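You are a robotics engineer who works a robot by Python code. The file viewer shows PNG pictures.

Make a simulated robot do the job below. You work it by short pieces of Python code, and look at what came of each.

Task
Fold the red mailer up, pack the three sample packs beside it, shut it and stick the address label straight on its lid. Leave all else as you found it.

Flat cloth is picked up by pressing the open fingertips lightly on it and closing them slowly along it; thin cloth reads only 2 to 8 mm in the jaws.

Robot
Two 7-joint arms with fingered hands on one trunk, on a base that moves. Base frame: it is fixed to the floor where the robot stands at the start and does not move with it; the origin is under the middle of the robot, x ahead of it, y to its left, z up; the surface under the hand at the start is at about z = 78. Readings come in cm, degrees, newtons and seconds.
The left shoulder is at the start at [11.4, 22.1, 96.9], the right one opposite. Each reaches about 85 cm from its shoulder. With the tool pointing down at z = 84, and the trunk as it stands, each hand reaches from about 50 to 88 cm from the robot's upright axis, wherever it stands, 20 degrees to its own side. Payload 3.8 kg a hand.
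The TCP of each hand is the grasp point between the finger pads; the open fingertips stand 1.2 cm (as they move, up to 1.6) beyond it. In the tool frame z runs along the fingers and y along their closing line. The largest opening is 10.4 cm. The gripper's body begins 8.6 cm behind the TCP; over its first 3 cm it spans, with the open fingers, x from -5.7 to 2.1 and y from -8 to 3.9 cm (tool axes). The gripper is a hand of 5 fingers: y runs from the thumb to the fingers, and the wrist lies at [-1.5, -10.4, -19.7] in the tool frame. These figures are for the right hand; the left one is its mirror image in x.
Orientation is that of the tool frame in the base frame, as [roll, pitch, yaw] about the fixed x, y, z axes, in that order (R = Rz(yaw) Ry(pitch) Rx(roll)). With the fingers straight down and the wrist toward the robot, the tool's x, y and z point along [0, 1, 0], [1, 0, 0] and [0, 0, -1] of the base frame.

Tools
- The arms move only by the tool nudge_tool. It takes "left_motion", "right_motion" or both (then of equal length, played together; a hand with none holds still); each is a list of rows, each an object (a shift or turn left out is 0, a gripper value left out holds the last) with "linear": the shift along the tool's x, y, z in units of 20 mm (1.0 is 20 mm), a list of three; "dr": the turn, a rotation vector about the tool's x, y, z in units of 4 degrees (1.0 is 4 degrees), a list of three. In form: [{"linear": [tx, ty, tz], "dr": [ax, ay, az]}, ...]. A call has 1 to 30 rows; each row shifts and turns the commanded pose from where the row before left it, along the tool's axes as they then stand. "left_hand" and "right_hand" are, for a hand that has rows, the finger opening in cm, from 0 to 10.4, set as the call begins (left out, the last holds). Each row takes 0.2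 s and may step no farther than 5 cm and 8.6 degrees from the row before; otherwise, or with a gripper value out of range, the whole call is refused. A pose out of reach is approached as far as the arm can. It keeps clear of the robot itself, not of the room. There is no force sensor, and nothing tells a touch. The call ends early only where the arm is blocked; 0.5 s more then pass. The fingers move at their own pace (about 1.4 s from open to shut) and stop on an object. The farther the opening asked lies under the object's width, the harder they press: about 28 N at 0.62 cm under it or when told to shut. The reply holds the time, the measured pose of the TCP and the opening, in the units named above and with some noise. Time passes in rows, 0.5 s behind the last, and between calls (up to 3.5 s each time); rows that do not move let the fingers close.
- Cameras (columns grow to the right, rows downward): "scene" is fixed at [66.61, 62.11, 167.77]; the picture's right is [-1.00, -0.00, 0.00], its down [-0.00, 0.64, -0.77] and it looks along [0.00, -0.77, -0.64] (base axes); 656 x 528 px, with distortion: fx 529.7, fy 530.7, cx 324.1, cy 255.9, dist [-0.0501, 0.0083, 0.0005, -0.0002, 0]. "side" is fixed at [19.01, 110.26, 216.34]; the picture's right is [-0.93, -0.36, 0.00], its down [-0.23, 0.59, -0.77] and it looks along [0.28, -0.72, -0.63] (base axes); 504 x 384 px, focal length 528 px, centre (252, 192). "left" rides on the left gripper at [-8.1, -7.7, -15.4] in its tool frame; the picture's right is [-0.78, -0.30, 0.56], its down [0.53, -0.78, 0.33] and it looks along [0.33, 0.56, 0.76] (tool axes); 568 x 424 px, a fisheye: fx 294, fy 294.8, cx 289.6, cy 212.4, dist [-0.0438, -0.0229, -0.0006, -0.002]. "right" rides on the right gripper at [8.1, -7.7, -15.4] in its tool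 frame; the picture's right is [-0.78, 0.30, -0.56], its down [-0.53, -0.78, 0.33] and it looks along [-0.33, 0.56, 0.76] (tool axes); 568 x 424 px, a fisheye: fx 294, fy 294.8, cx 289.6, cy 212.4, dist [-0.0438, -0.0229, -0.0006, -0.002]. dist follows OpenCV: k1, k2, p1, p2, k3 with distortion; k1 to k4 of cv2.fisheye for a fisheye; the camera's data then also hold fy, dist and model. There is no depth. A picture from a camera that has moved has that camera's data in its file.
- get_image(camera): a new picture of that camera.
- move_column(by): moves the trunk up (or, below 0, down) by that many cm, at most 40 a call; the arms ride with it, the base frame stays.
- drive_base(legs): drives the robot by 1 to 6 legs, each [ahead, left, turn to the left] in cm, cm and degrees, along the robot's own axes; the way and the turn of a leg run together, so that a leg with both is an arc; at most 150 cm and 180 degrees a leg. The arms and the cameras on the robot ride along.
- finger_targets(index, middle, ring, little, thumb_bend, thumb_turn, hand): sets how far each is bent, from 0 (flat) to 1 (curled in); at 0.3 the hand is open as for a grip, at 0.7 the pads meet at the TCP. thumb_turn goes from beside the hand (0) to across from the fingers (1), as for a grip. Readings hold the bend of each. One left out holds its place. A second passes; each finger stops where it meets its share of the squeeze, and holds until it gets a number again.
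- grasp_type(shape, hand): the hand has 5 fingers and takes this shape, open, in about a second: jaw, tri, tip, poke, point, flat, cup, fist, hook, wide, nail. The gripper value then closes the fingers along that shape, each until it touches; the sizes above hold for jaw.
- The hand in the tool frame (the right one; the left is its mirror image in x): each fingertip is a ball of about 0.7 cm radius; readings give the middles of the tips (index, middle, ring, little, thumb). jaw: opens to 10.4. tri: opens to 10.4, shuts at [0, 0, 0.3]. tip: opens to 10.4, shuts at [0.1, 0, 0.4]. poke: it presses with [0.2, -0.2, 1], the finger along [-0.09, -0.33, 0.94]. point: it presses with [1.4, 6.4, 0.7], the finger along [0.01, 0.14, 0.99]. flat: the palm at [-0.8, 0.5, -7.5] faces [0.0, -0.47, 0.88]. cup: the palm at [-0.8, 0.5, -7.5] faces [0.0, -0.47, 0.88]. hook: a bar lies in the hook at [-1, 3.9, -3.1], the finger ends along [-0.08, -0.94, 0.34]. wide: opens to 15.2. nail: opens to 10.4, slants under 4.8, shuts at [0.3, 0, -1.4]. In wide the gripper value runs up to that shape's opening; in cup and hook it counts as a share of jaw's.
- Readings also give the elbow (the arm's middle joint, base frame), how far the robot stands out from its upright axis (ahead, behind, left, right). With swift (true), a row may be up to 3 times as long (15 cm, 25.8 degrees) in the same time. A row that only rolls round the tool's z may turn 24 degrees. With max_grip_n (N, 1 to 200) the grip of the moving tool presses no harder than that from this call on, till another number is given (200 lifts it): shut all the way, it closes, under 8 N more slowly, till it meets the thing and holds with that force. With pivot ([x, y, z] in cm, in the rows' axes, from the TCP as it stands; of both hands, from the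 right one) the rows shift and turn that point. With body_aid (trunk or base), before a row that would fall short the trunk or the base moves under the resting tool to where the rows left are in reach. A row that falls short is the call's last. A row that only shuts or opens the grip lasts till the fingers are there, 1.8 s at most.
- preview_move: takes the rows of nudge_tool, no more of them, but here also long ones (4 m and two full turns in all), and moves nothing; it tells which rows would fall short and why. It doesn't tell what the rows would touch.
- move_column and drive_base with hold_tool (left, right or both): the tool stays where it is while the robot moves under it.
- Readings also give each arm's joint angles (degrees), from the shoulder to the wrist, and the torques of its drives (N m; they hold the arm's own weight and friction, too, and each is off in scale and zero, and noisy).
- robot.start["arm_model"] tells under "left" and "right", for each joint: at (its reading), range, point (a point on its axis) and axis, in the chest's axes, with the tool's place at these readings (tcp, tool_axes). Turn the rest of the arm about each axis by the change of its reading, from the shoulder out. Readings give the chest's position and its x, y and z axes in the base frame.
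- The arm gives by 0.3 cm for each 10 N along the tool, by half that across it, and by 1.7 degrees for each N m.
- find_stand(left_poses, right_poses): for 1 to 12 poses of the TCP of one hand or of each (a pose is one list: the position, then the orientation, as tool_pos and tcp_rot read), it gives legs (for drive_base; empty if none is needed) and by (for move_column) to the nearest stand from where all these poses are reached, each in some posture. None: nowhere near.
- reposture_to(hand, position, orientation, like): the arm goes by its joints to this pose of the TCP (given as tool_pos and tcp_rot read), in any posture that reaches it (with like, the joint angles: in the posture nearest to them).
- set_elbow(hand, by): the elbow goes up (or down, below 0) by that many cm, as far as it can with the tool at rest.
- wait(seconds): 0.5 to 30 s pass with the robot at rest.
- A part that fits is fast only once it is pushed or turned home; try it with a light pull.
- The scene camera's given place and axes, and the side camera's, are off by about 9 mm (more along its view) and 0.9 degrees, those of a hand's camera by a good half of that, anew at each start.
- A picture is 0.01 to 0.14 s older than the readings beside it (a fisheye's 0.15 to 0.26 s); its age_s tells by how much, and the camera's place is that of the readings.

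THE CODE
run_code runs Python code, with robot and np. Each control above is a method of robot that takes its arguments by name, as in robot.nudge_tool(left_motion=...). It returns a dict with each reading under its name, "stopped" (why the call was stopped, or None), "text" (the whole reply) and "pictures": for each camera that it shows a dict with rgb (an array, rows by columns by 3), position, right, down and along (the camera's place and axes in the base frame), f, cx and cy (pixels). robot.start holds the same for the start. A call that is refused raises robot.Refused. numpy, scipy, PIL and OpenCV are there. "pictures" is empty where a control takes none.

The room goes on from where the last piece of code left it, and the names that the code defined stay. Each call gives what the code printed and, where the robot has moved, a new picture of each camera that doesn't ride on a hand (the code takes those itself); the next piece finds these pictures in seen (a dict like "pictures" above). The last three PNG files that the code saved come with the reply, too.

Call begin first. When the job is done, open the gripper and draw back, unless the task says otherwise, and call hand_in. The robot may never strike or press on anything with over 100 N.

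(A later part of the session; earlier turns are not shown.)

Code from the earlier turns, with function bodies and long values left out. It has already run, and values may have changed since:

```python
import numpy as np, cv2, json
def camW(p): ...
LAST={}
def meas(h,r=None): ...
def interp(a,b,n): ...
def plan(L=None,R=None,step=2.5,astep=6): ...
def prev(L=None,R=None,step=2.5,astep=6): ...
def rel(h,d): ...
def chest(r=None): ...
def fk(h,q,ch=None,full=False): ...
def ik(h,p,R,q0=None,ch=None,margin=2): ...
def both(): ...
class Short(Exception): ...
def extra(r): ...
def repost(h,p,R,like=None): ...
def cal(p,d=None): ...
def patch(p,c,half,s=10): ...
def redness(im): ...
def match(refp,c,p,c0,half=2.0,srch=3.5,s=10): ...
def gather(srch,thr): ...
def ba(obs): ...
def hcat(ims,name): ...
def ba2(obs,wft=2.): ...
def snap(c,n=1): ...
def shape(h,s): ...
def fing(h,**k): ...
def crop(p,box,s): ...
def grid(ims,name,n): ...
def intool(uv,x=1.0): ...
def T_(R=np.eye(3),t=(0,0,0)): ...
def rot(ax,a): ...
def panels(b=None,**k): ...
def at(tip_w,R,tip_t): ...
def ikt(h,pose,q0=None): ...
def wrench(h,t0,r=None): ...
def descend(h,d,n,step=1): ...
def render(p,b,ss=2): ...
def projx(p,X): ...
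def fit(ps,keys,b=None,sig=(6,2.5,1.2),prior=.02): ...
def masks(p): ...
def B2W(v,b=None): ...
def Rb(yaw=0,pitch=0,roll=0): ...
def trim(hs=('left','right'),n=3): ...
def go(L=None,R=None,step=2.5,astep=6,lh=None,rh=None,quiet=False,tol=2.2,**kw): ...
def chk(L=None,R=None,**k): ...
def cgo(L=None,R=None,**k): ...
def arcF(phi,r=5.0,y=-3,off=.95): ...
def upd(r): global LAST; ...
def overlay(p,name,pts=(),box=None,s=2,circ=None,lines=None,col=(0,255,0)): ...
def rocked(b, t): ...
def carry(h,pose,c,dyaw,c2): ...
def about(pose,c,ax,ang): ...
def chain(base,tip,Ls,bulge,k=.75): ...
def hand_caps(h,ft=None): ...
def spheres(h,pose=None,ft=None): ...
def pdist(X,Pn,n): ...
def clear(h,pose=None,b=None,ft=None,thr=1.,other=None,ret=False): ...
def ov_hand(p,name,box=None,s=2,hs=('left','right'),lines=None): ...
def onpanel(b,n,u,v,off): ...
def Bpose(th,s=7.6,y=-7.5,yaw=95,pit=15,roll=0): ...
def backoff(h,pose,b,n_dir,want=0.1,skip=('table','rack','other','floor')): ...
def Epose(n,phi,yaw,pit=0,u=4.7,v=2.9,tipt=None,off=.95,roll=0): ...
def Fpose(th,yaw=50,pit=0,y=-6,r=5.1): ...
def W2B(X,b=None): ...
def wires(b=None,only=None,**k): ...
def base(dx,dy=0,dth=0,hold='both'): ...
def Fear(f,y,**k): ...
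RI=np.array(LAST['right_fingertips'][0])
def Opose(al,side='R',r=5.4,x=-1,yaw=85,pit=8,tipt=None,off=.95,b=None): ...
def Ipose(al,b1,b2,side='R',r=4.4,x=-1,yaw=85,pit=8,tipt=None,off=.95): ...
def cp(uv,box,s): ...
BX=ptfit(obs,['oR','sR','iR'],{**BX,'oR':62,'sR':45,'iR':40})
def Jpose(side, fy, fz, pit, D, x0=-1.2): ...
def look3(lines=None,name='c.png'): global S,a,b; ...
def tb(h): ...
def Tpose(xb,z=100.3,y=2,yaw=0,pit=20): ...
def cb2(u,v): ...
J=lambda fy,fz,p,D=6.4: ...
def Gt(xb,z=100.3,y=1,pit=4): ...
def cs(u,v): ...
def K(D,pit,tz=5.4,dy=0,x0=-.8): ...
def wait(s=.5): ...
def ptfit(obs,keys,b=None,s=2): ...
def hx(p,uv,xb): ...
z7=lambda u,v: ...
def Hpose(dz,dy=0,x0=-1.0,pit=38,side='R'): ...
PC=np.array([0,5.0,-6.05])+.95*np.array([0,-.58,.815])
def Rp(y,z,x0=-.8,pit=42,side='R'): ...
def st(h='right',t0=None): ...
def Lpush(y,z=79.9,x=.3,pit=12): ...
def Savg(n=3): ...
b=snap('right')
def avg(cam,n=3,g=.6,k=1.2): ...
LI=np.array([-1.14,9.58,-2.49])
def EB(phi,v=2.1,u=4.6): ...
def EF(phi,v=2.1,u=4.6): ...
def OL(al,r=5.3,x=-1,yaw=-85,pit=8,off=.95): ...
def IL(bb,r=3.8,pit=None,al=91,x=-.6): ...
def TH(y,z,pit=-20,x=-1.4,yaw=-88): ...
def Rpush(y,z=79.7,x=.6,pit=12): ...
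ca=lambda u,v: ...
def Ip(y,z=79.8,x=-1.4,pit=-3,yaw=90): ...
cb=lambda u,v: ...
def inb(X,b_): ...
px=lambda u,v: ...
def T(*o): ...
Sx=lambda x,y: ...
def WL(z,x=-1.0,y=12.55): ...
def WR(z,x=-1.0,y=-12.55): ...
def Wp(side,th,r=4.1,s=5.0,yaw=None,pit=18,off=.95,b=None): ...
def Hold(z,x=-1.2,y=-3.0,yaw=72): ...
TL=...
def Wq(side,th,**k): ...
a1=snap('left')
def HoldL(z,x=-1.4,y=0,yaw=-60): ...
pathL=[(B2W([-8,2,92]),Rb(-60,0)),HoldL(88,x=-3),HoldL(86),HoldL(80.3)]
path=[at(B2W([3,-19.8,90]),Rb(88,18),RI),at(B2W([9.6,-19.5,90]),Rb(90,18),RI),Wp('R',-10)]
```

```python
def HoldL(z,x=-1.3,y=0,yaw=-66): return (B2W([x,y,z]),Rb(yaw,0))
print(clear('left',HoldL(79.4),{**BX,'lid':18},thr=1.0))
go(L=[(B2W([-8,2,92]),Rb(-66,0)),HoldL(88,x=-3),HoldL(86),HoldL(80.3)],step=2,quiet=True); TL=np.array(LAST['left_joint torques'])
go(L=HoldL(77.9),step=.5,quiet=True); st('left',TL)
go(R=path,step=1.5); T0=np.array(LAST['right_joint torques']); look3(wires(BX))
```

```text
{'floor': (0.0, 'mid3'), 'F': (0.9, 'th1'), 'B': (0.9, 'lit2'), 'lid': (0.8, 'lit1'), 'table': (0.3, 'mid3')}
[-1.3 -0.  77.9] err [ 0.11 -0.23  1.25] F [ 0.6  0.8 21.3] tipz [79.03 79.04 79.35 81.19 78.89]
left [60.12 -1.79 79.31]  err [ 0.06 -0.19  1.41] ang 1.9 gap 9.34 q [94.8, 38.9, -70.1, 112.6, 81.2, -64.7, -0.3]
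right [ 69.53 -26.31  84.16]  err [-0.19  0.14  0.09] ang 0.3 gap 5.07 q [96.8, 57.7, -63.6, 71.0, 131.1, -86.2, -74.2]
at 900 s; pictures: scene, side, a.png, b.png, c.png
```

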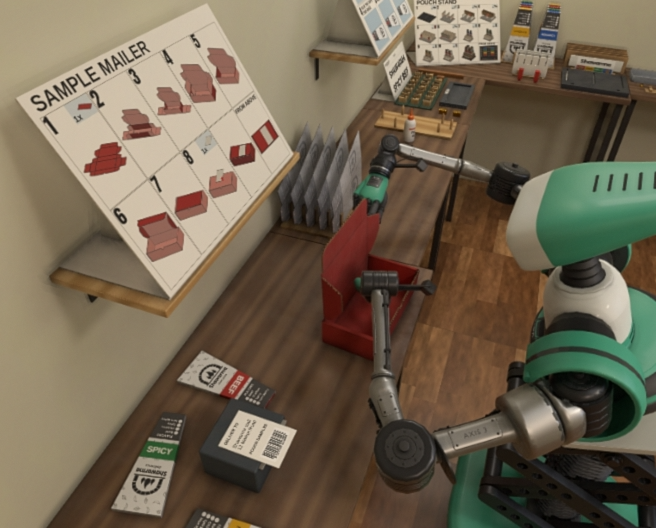

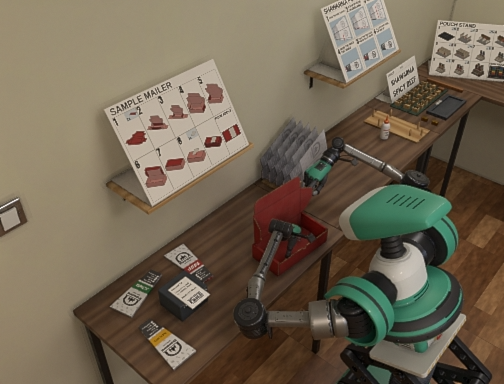

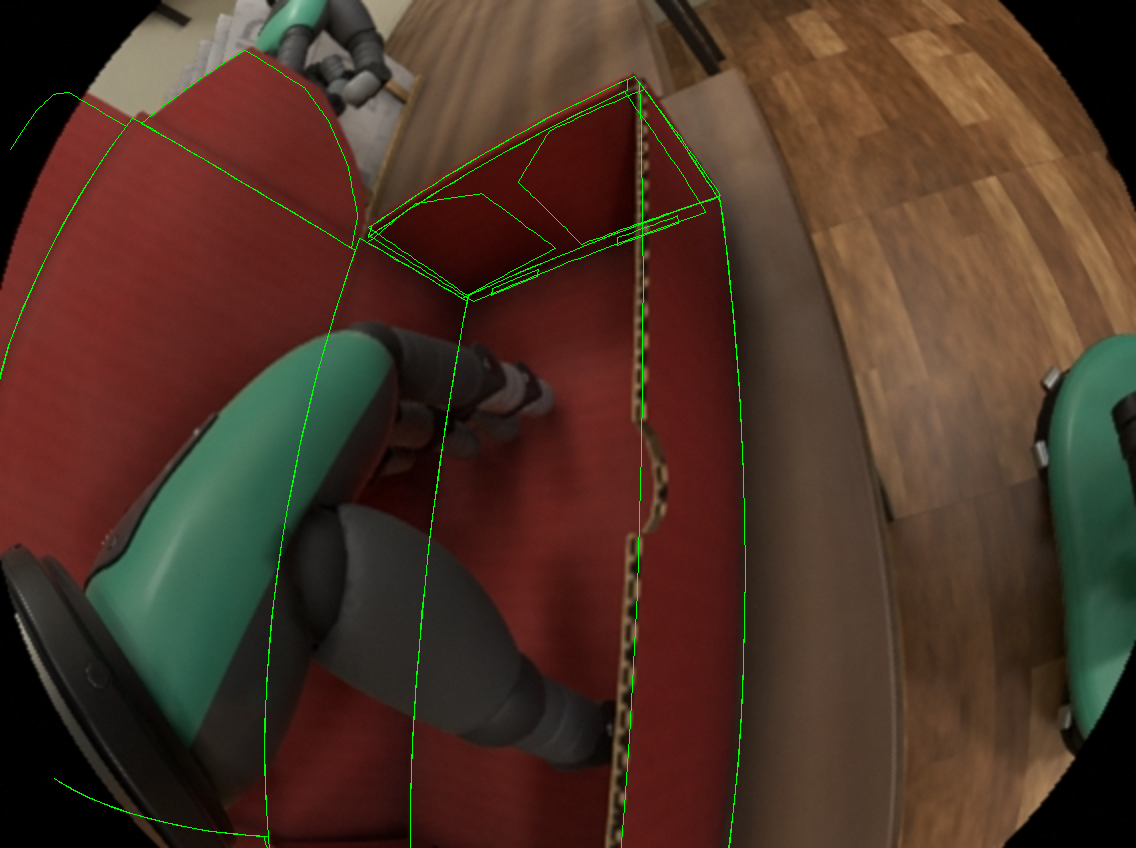

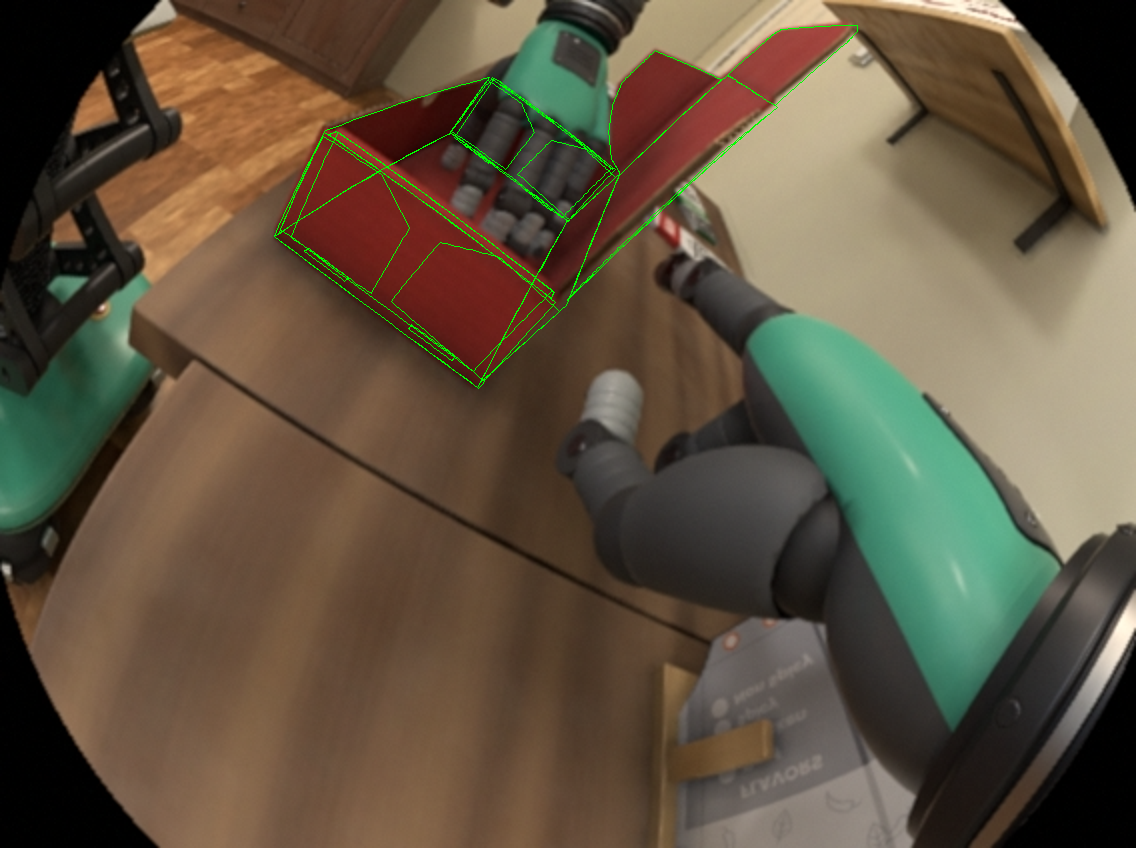

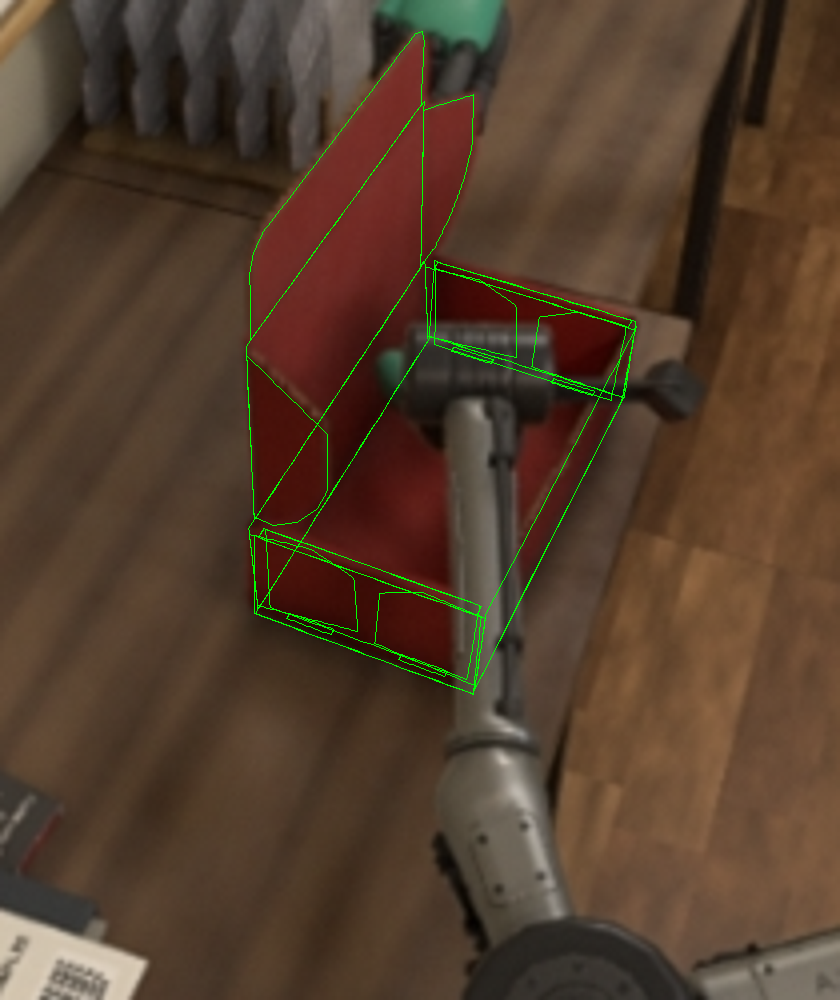

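```python
BX.update(y=-1.9)
def Wq(side,th,**k): return Wp(side,th,b={**BX,'B':85,'lid':np.interp(th,[0,20,35,60,90,112],[3,10,15,14,9,4])},**k)
go(R=[Wq('R',t,r=4.2) for t in (5,15,25,35,47,58,70,80,90)],step=.6); a1=snap('right')
go(R=[Wq('R',t) for t in (100,110,119)],step=.5,quiet=True); a2=snap('right')
go(R=[Wq('R',t) for t in (100,80,62)]+[at(B2W([3,-18,90]),Rb(80,18),RI)],step=1)
look3(wires({**BX,'B':85,'lid':4},wR=72,only=['lid','wL','wR','tuck','B','oR']))
overlay(a2,'a.png',lines=wires({**BX,'B':85,'lid':7},wR=112,only=['lid','wR','tuck','B','oR']))
```

```text
left [60.13 -1.83 79.31]  err [ 0.06 -0.23  1.41] ang 1.9 gap 9.29 q [94.9, 38.8, -70.1, 112.6, 81.2, -64.8, -0.2]
right [ 61.18 -23.02  83.6 ]  err [-0.08  0.07 -0.22] ang 0.3 gap 5.06 q [86.8, 82.1, -61.0, 109.5, 131.6, -58.9, -55.7]
left [60.14 -1.83 79.31]  err [ 0.08 -0.23  1.41] ang 1.7 gap 9.36 q [94.9, 38.7, -70.1, 112.5, 81.3, -64.9, -0.3]
right [ 61.81 -28.41  84.6 ]  err [ 0.01  0.03 -0.07] ang 0.3 gap 5.08 q [85.5, 82.1, -57.6, 99.7, 136.0, -69.5, -64.6]
at 912 s; pictures: scene, side, b.png, c.png, a.png
```

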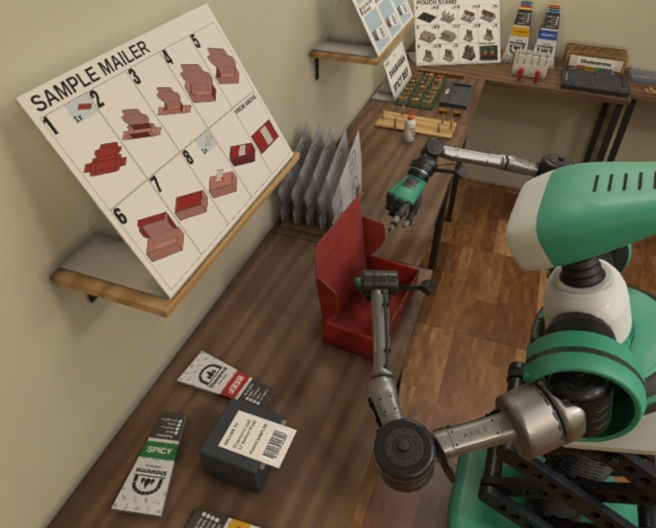

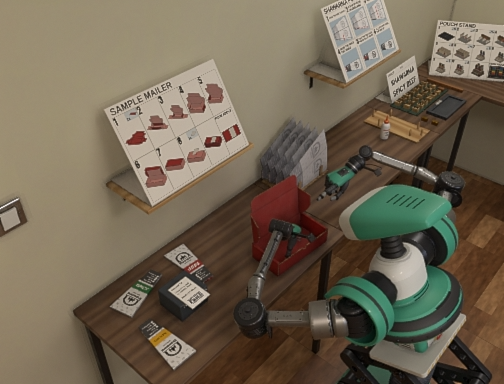

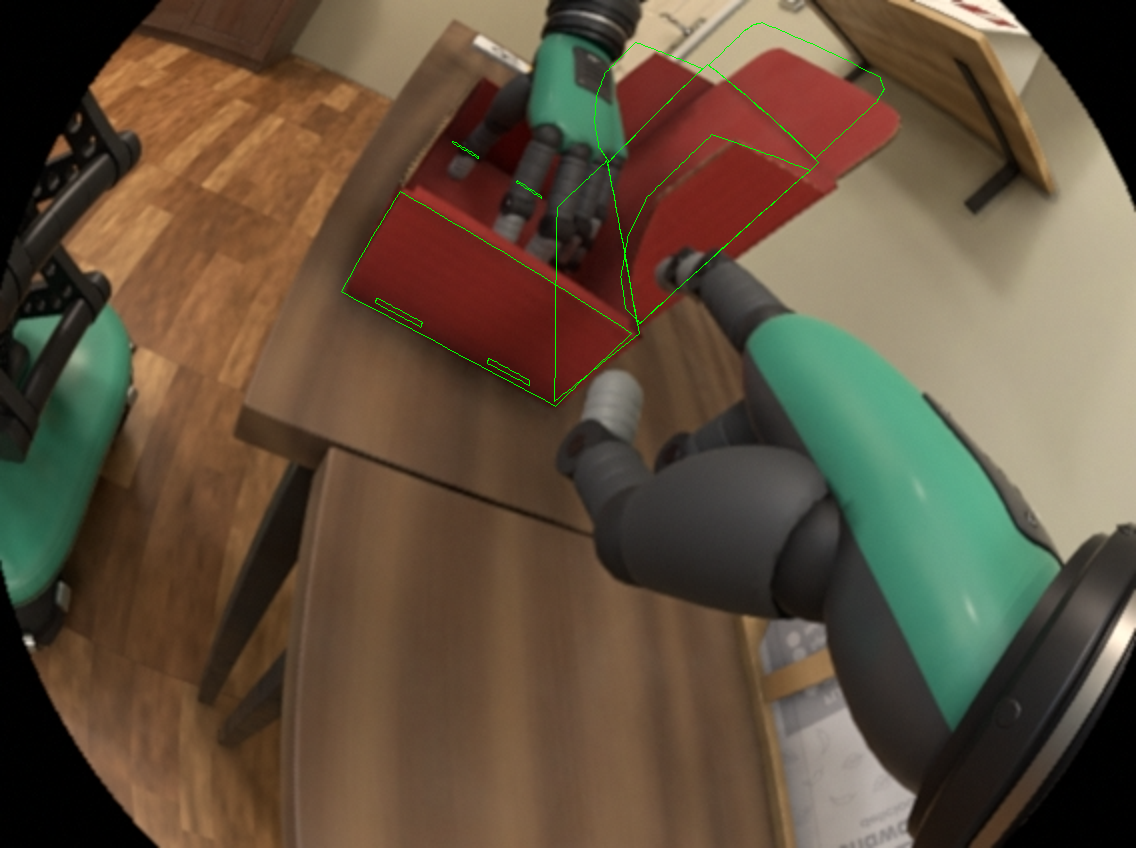

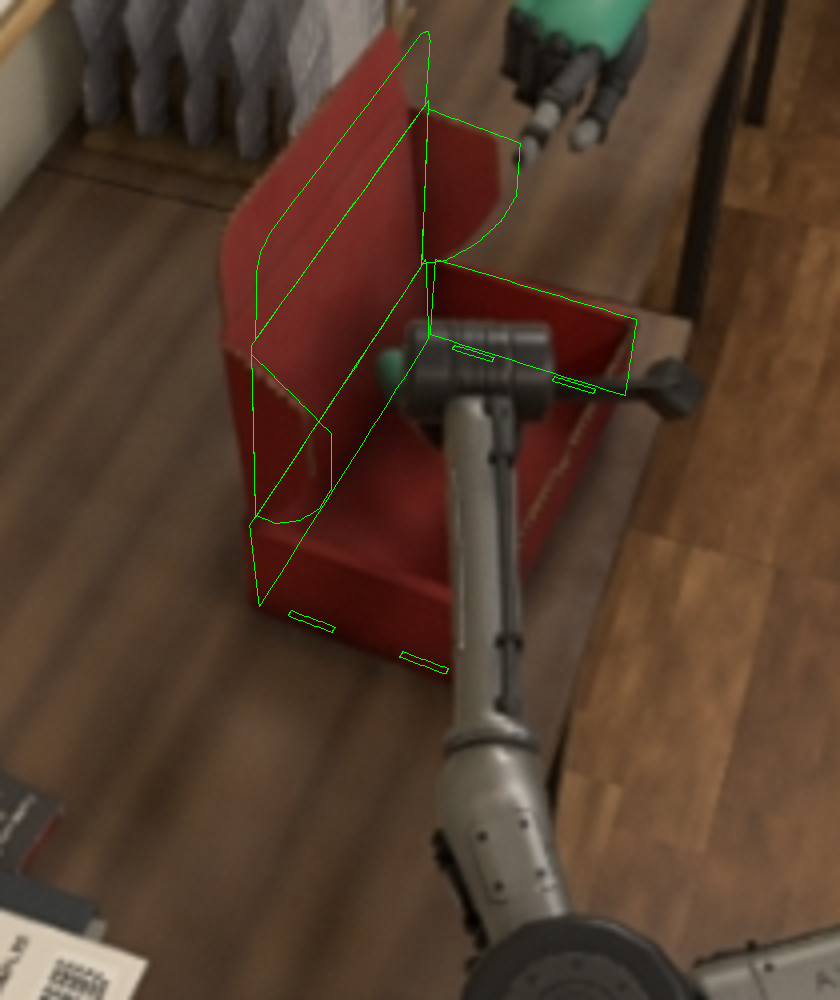

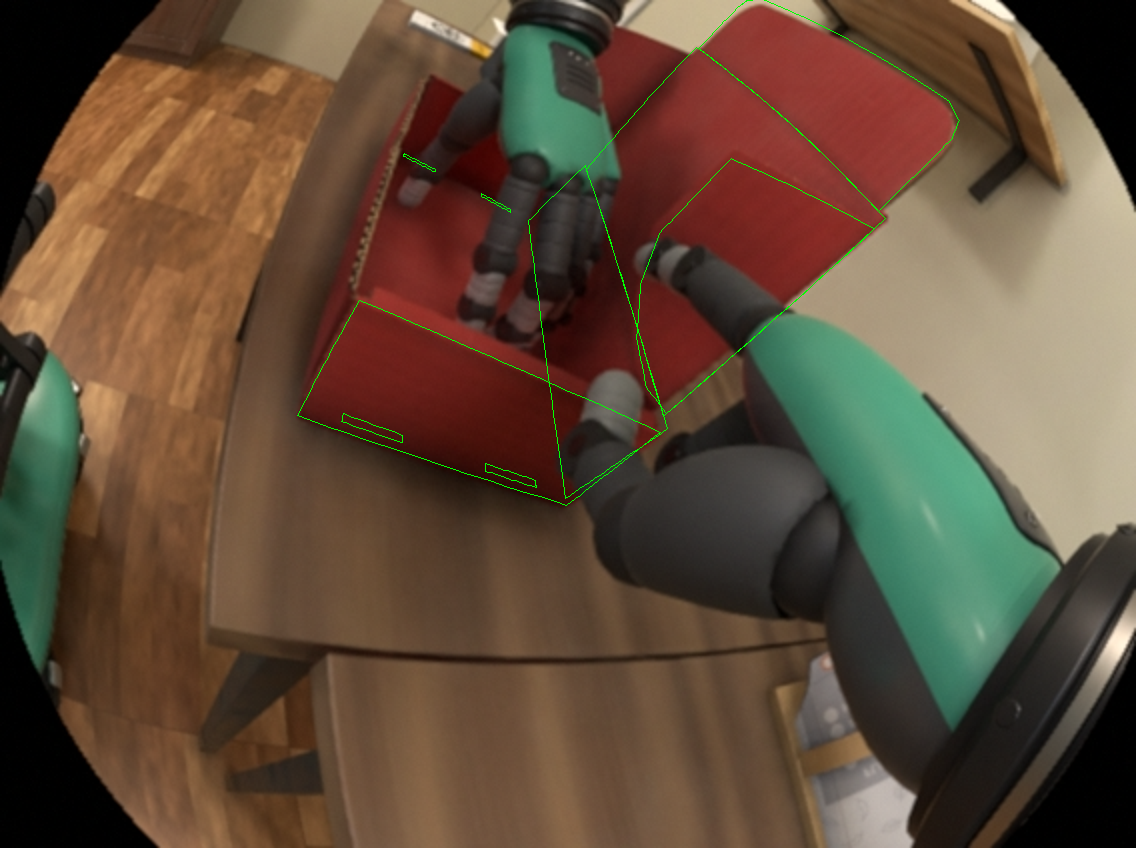

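```python
obs=[(b,(736,144),'wR',('v',5)),(b,(834,184),'lid',('v',1)),(b,(722,83),'lid',('v',2)),(b,(655,53),'wL',('v',5)),(b,(840,78),'tuck',3),(b,(640,325),'B',('v',1)),(b,(556,400),'oR',('v',3)),(b,(343,288),'oR',('v',0))]
b1=ptfit(obs,['x','y','B','lid','wR','wL','tuck']); print(W2B(onpanel(b1,'tuck',5.6,0,0)))
BX.update({k:b1[k] for k in ('B','lid','wR','wL','tuck')})
go(R=[(B2W([-3,-26,98]),Rb(60,25))],step=2.5,quiet=True)
shape('right','flat'); fing('right',thumb_bend=0,thumb_turn=0); print(LAST['right_fingertips'])
def Tk(th,dz=0,y=-5.5,yaw=15,pit=None,lid=None,dx=0):
    b_={**BX,'tuck':th}; 
    if lid is not None: b_['lid']=lid
    pit=np.interp(th,[0,40,100],[33,42,60]) if pit is None else pit
    return at(onpanel(b_,'tuck',5.65,y,0)+B2W([dx,0,dz])-B2W([0,0,0]),Rb(yaw,pit),PC),b_
for th in (0,30,60,95):
    p,b_=Tk(th); print(th,W2B(p[0]+p[1]@PC).round(1),clear('right',p,b_,thr=1.0))
prev(R=[Tk(0,4,y=-12)[0],Tk(0,2)[0]]+[Tk(t,-1)[0] for t in (0,30,60,95)]);
```

```text
{'x': 61.39, 'y': -1.38, 'B': 83.41, 'lid': -1.78, 'wR': 75.29, 'wL': 53.3, 'tuck': -1.4} [ 1.8 -1.5  0.1  0.2 -0.9 -2.7  0.9 -0.8 -0.   0.   2.2 -0.3 -0.3  0.6 -1.1]
[  9.98   0.52 102.32]
[[1.13, 9.58, -2.37], [-1.12, 10.64, -1.97], [-3.33, 9.51, -1.97], [-5.49, 7.54, -3.54], [10.38, -0.88, -7.05]]
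0 [  9.9  -5.5 102.4] {'tuck': (-0.4, 'mid1')}
30 [  7.   -5.5 102.1] {'tuck': (-0.4, 'mid1'), 'other': (2.8, 'th3', 'wristj')}
60 [  4.6  -5.5 100.3] {'tuck': (-0.4, 'mid1'), 'other': (0.9, 'th3', 'wrist')}
95 [ 3.4 -5.5 97.1] {'tuck': (-0.4, 'mid1'), 'other': (-0.4, 'th3', 'wrist')}
every row is in reach
right fingertips at the last pose, as now bent (base frame): [[62.8, -29.4, 99.0], [63.3, -31.8, 99.6], [62.3, -33.9, 98.7], [59.5, -35.6, 97.8], [54.4, -18.2, 91.9]]
at 918 s; pictures: scene, side
```

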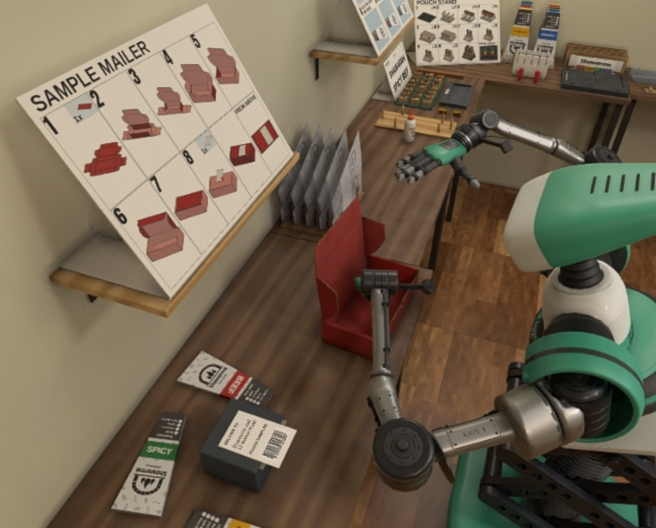

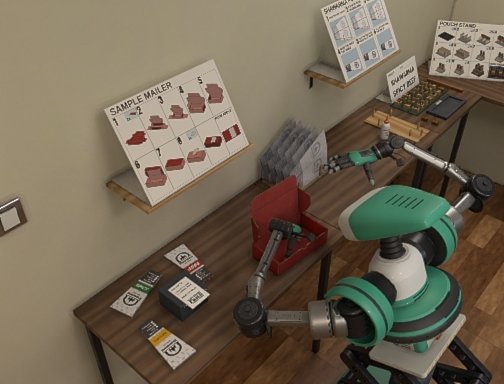

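```python
BX.update(wL=72,tuck=0)
go(L=[HoldL(79.6),HoldL(80.3)],step=.8,quiet=True); go(L=HoldL(80.3,y=3.5),step=1.5,quiet=True); TL=np.array(LAST['left_joint torques'])
go(L=HoldL(77.9,y=3.5),step=.5,quiet=True); st('left',TL)
print(LAST['right_fingertips'][4])
for th in (0,30,60,95):
    p,b_=Tk(th,y=-6); print(th,clear('right',p,b_,thr=1.5))
pth=[Tk(0,5,y=-16,yaw=30,dx=-2)[0],Tk(0,3.5,y=-6)[0],Tk(0,1.5,y=-6)[0]]
for p in plan(R=pth)['right']: 
    c=clear('right',p,BX,thr=1.0)
    if c: print('R',p[0].round(1),c)
```

```text
[-1.3  3.5 77.9] err [ 0.15 -0.2   1.28] F [ 1.   0.3 21.9] tipz [79.08 79.05 79.4  81.25 78.88]
[10.74, -4.73, -9.02]
0 {'tuck': (-0.4, 'mid1')}
30 {'tuck': (-0.4, 'mid1')}
60 {'tuck': (-0.4, 'mid1')}
95 {'tuck': (-0.4, 'mid1'), 'other': (2.9, 'th3', 'palm')}
at 925 s; pictures: scene, side
```

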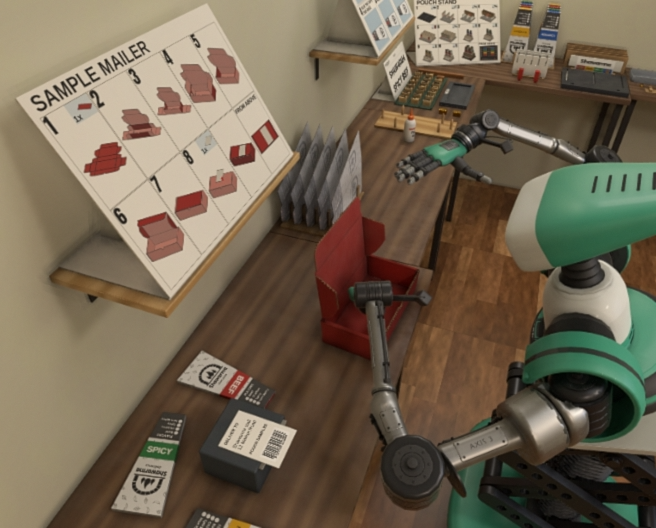

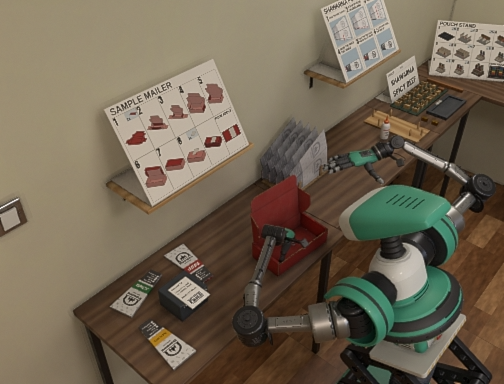

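```python
def Ek(x,z,pit,y=-6,yaw=15): return at(B2W([x,y,z]),Rb(yaw,pit),PC)
pth=[Ek(7,108,22,-15,30),Ek(9.9,106.5,18),Ek(9.9,104,18)]
for p in plan(R=pth)['right']: 
    c=clear('right',p,BX,thr=1.0)
    if c: print('R',p[0].round(1),c)
go(R=pth,step=2,quiet=True); T0=np.array(LAST['right_joint torques'])
for e in [(9.9,102.8,18),(8.5,102.4,20),(7,102.0,22),(6.2,101.2,28)]:
    go(R=Ek(*e),step=.4,quiet=True); p,R=meas('right'); print(e,W2B(p+R@PC).round(2),wrench('right',T0))
look3(wires(BX,tuck=25,only=['lid','tuck','B']))
```

```text
(9.9, 102.8, 18) [  9.61  -5.94 102.65] [ 3.04  2.33 -1.12]
(8.5, 102.4, 20) [  8.44  -5.93 102.3 ] [1.9  1.5  0.39]
(7, 102.0, 22) [  6.86  -6.01 102.31] [2.99 1.69 5.58]
(6.2, 101.2, 28) [  5.87  -5.9  102.1 ] [ 4.66  2.62 13.63]
at 933 s; pictures: scene, side, a.png, b.png, c.png
```

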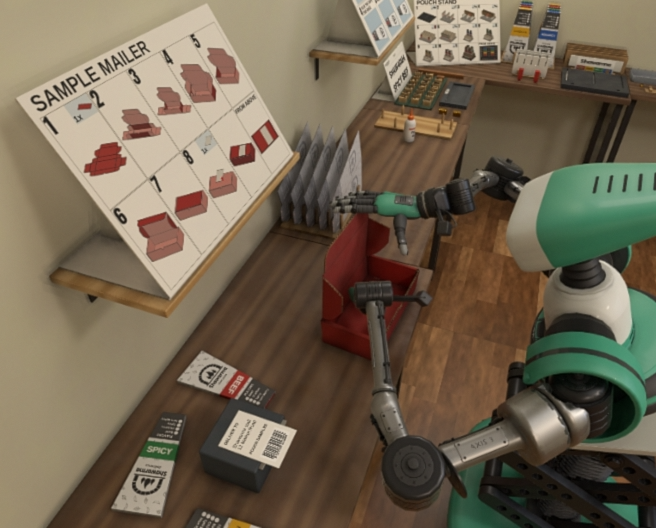

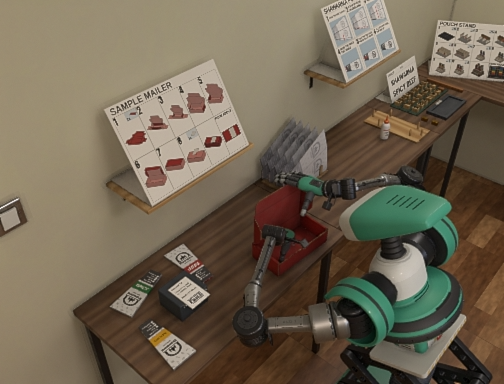

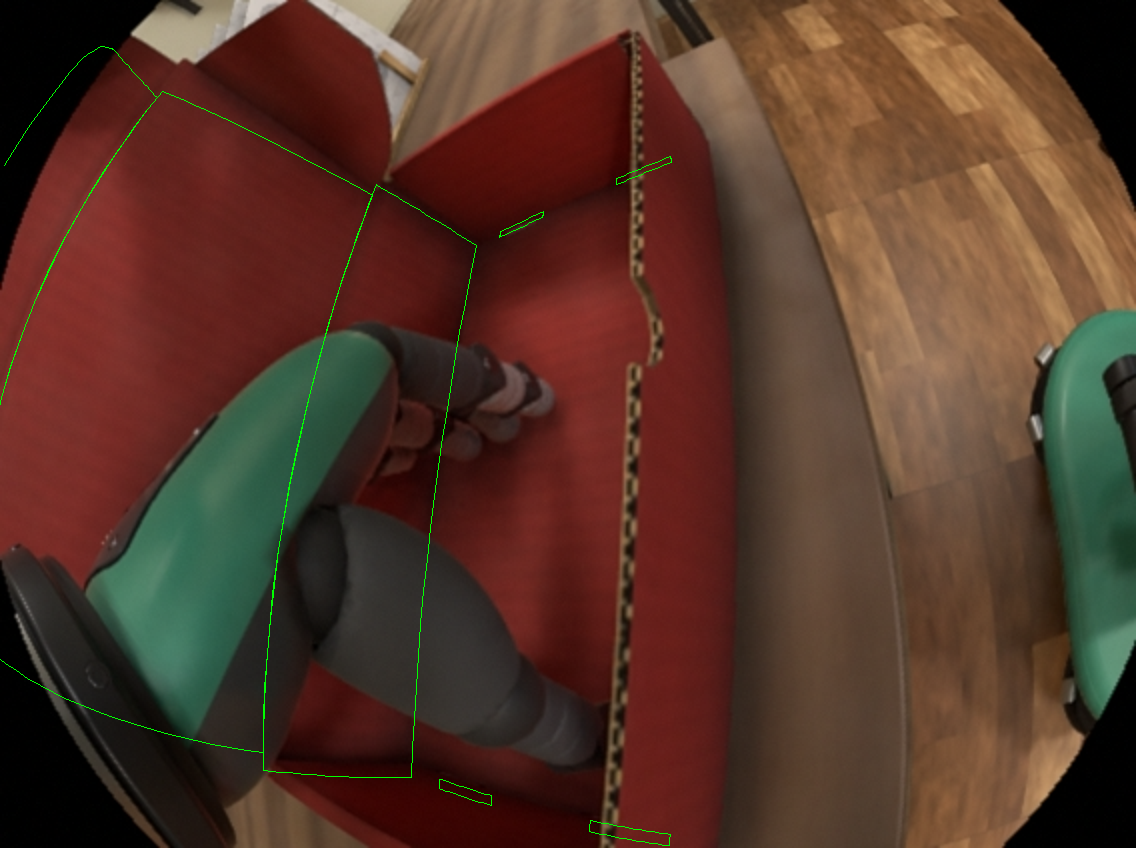

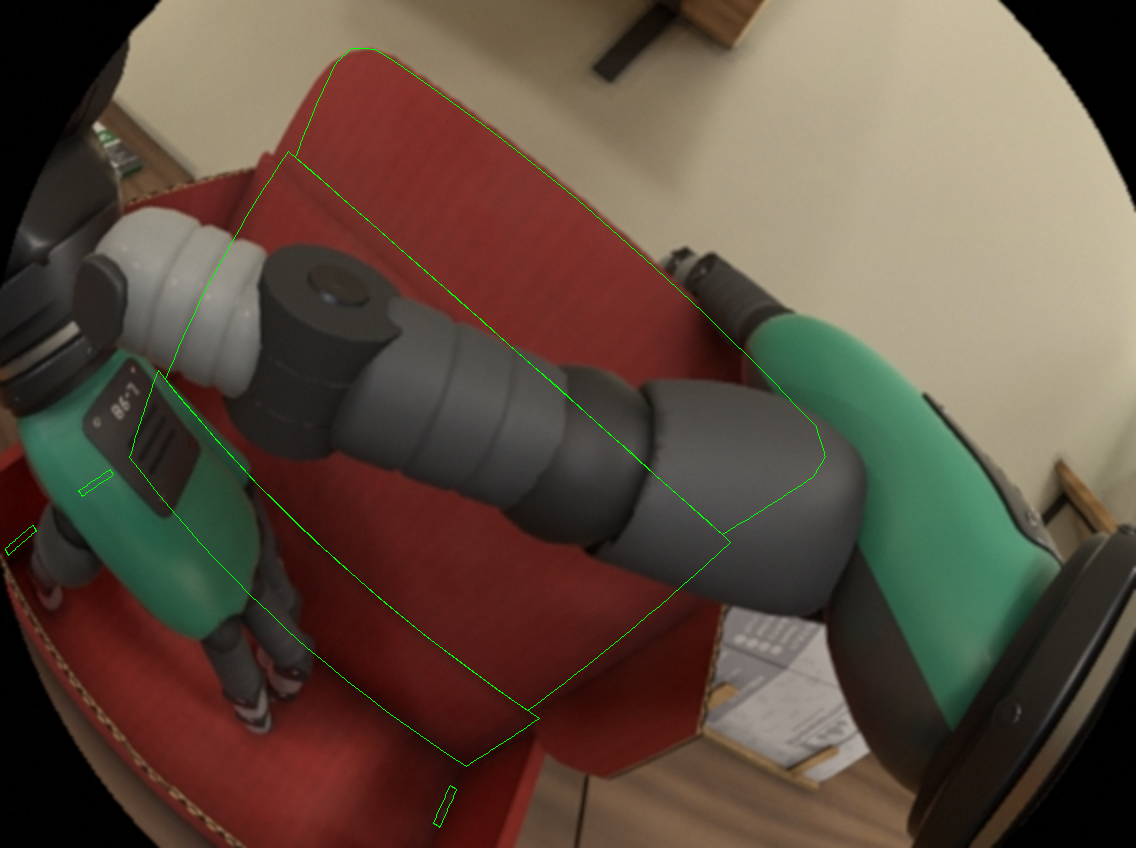

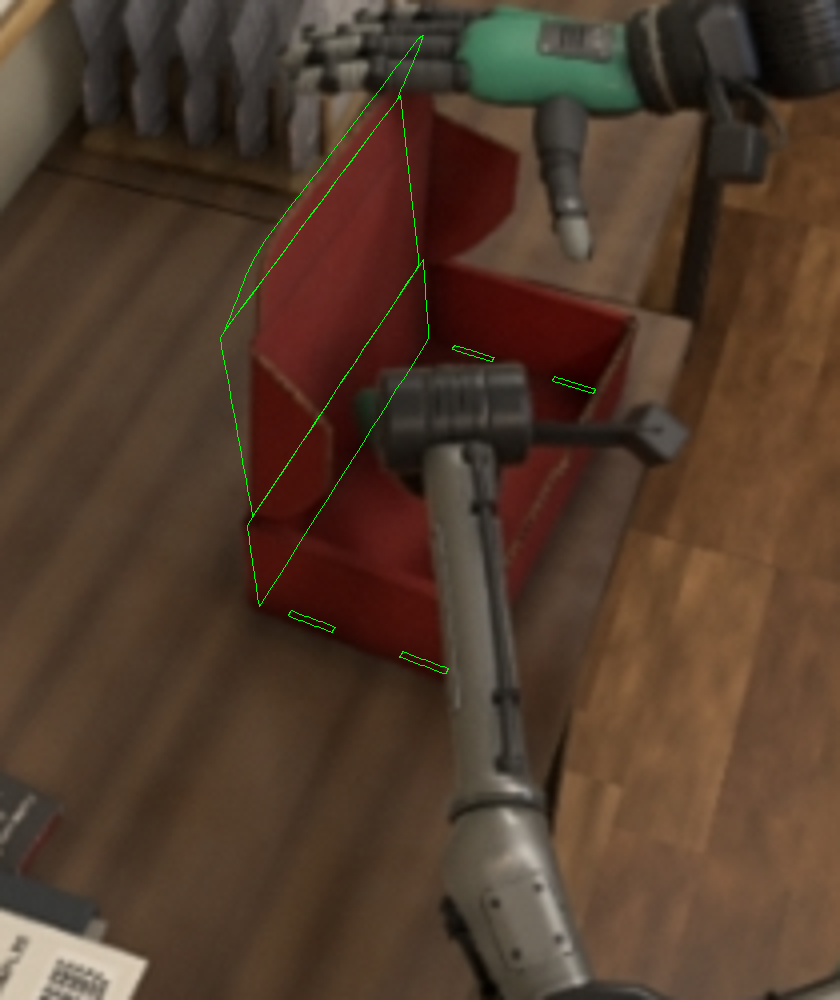

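```python
for e in [(5.6,100.6,32),(5.0,100.0,36),(4.5,99.3,41)]:
    go(R=Ek(*e),step=.3,quiet=True); p,R=meas('right'); F=wrench('right',T0); print(e,W2B(p+R@PC).round(2),F)
    if F[2]>34: break
look3(wires(BX,tuck=50,only=['lid','tuck','B']))
```

```text
(5.6, 100.6, 32) [  5.1   -5.89 101.72] [ 3.97  4.23 20.15]
(5.0, 100.0, 36) [  4.42  -5.9  101.46] [ 4.62  4.55 20.43]
(4.5, 99.3, 41) [ 4.1  -5.88 99.62] [5.51 4.59 7.14]
at 939 s; pictures: scene, side, a.png, b.png, c.png
```

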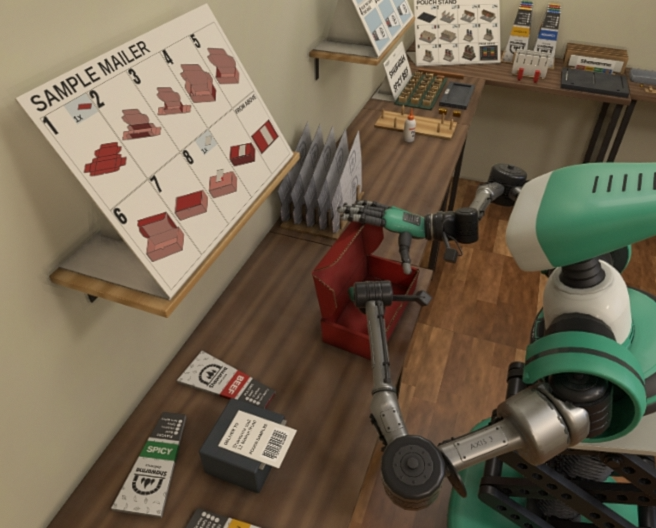

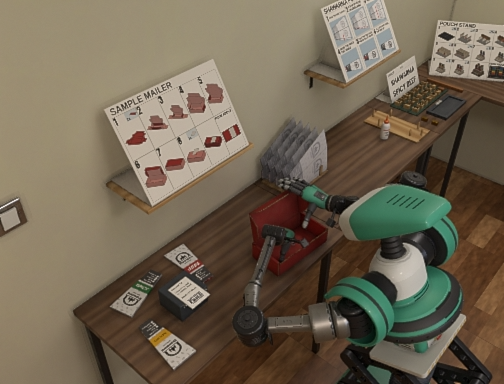

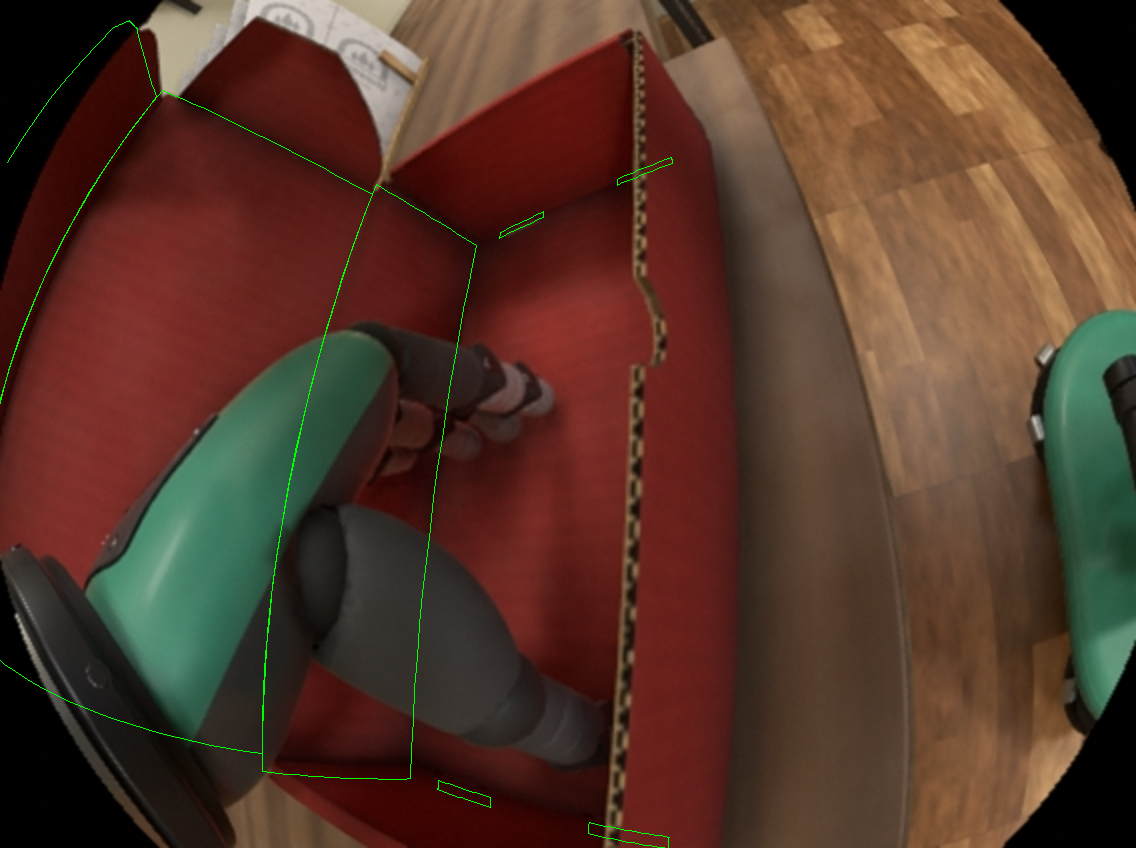

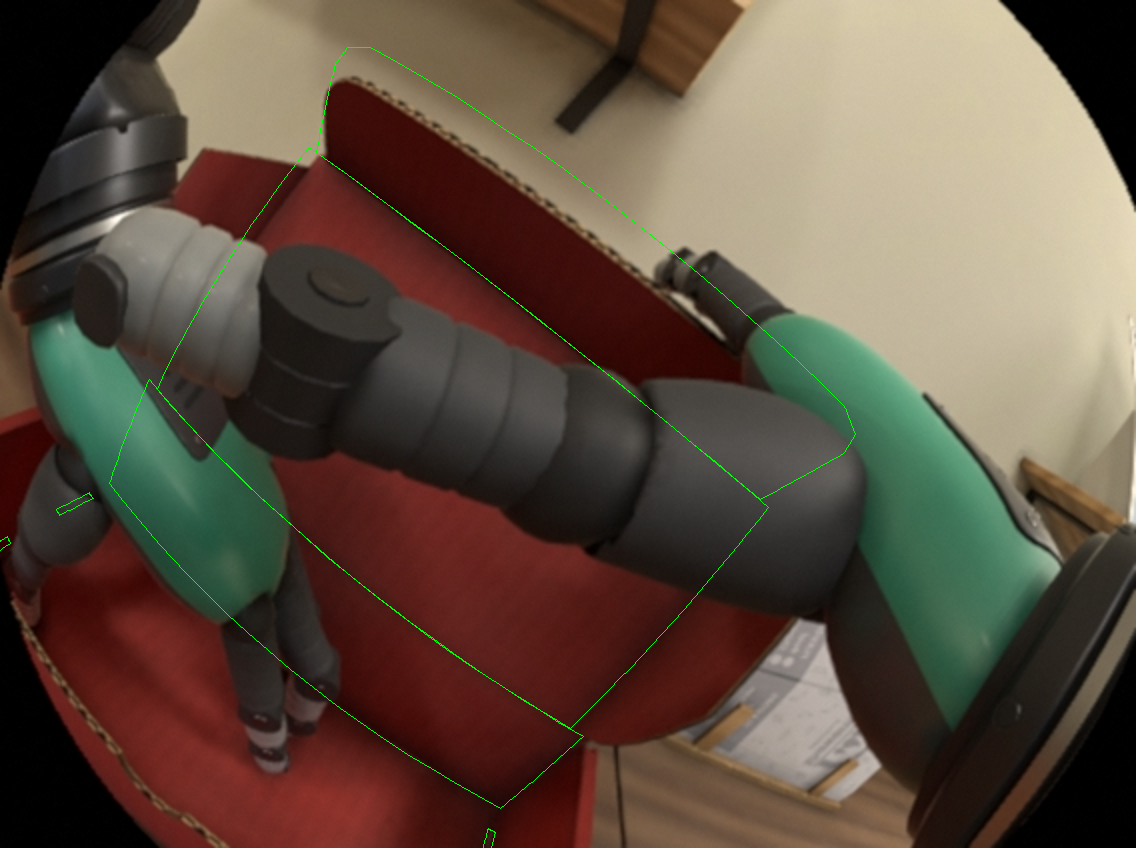

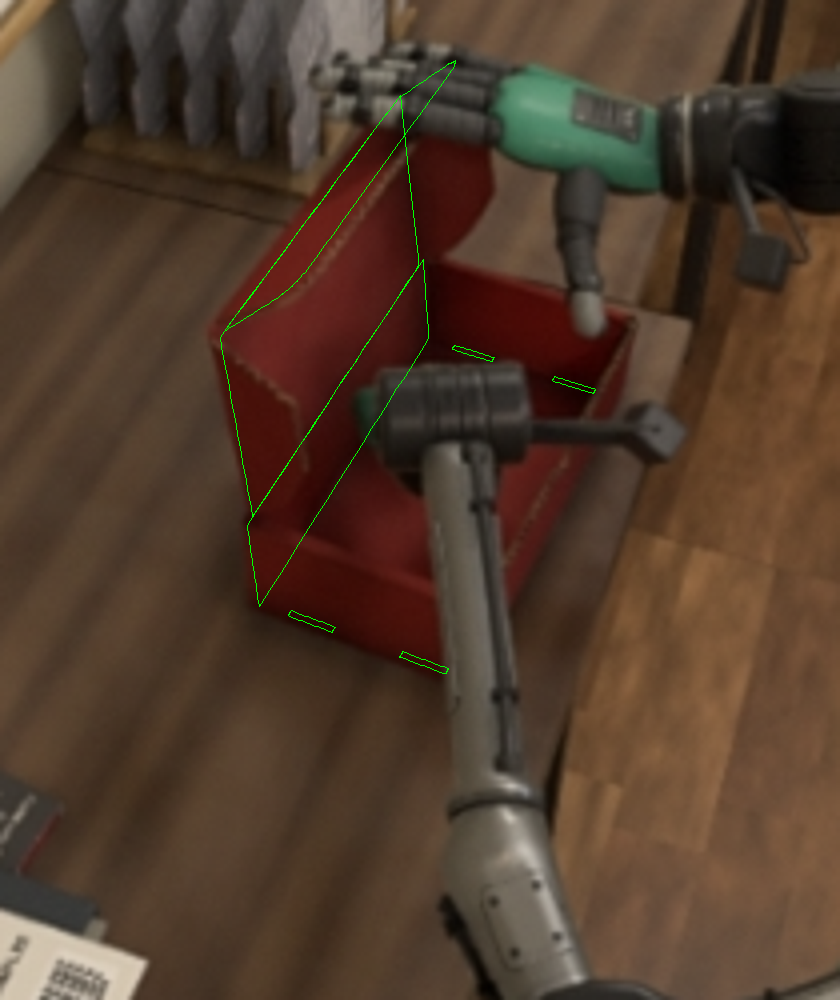

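```python
for e in [(4.1,98.2,48),(3.8,97.2,54),(3.8,96.2,60)]:
    go(R=Ek(*e),step=.4,quiet=True); p,R=meas('right'); F=wrench('right',T0); print(e,W2B(p+R@PC).round(2),F)
a1=snap('right'); S1=snap('scene')
go(R=[Ek(3.8,98.5,52),Ek(4,102,45),Ek(2,104,40,y=-12,yaw=25)],step=1,quiet=True)
look3(wires({**BX,'lid':-3},tuck=63,only=['lid','tuck','B','wL','wR']))
overlay(a1,'a.png',lines=wires({**BX,'lid':-4},tuck=100,only=['lid','tuck','B']))
```

```text
(4.1, 98.2, 48) [ 3.85 -5.97 98.27] [10.8   8.5   4.38]
(3.8, 97.2, 54) [ 3.6  -5.82 97.35] [12.46  8.94  3.96]
(3.8, 96.2, 60) [ 3.49 -5.88 96.36] [15.59  9.12  3.02]
left [60.51  1.55 79.19]  err [ 0.15 -0.15  1.29] ang 1.7 gap 9.32 q [94.4, 44.5, -68.6, 114.3, 84.9, -64.8, -4.5]
right [64.53 -9.69 95.67]  err [ 2.2   4.35 -1.43] ang 7.9 gap 16.82 q [97.8, 62.6, -63.4, 143.9, 23.1, -71.1, 72.1]
ow 10: joint 4 at its end (1 is at the shoulder); short by 1.0 cm and 2.0 degrees)
right joints allow a turn about the tool's z of: [90.0, -240.0]
trunk travel left (down, up): [-7.7, 37.9]
robot x, y, heading: [9.0, -3.48, -20.1]
stands out: [62.4, 39.0, 47.7, 53.2]
chest position: [15.86, -5.84, 98.52]
chest axes: [[0.8722, -0.3265, -0.3642], [0.3504, 0.9366, -0.0003], [0.3412, -0.1274, 0.9313]]
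CMD was {'left': (array([60.36,  1.7 , 77.9 ]), array([[ 0.94,  0.33,  0.  ],
       [ 0.33, -0.94,  0.  ],
       [ 0.  ,  0.  , -1.  ]])), 'right': (array([ 62.33, -14.03,  97.1 ]), array([[-0.34,  0.72,  0.6 ],
       [ 0.94,  0.26,  0.22],
       [-0.  ,  0.64, -0.77]]))}
Traceback (most recent call last):
  File "code208", line 5, in <module>
    go(R=[Ek(3.8,98.5,52),Ek(4,102,45),Ek(2,104,40,y=-12,yaw=25)],step=1,quiet=True)
    ~~^^^^^^^^^^^^^^^^^^^^^^^^^^^^^^^^^^^^^^^^^^^^^^^^^^^^^^^^^^^^^^^^^^^^^^^^^^^^^^
  File "code30", line 17, in go
    raise Short(str(r['stopped'])+str(ex))
Short: None[]
at 946 s; pictures: scene, side
```

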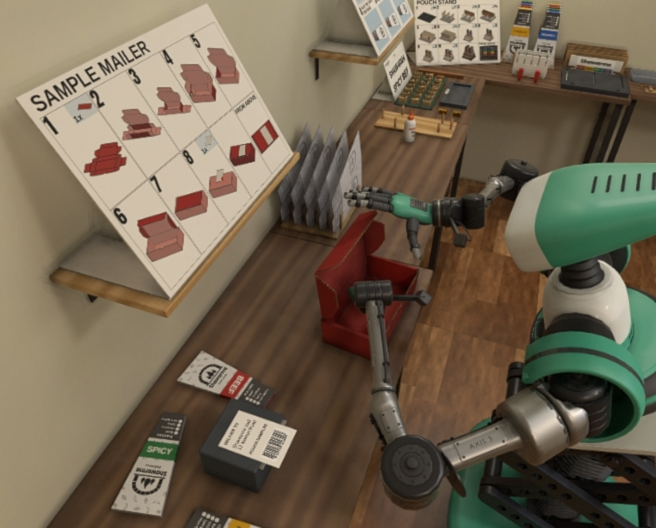

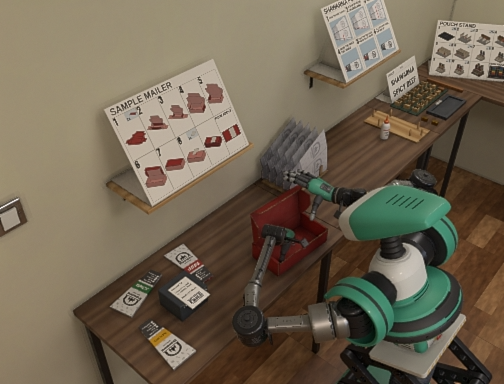

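```python
go(R=[Ek(5,105,35,y=-12,yaw=35),Ek(3,104,25,y=-24,yaw=65)],step=2,quiet=True)
look3(wires({**BX,'lid':-3},tuck=63,only=['lid','tuck','B','wL','wR']))
overlay(S1,'a.png',[],(260,190,470,440),4,lines=wires({**BX,'lid':-4},tuck=100,only=['lid','tuck','B']))
```

```text
at 951 s; pictures: scene, side, b.png, c.png, a.png
```

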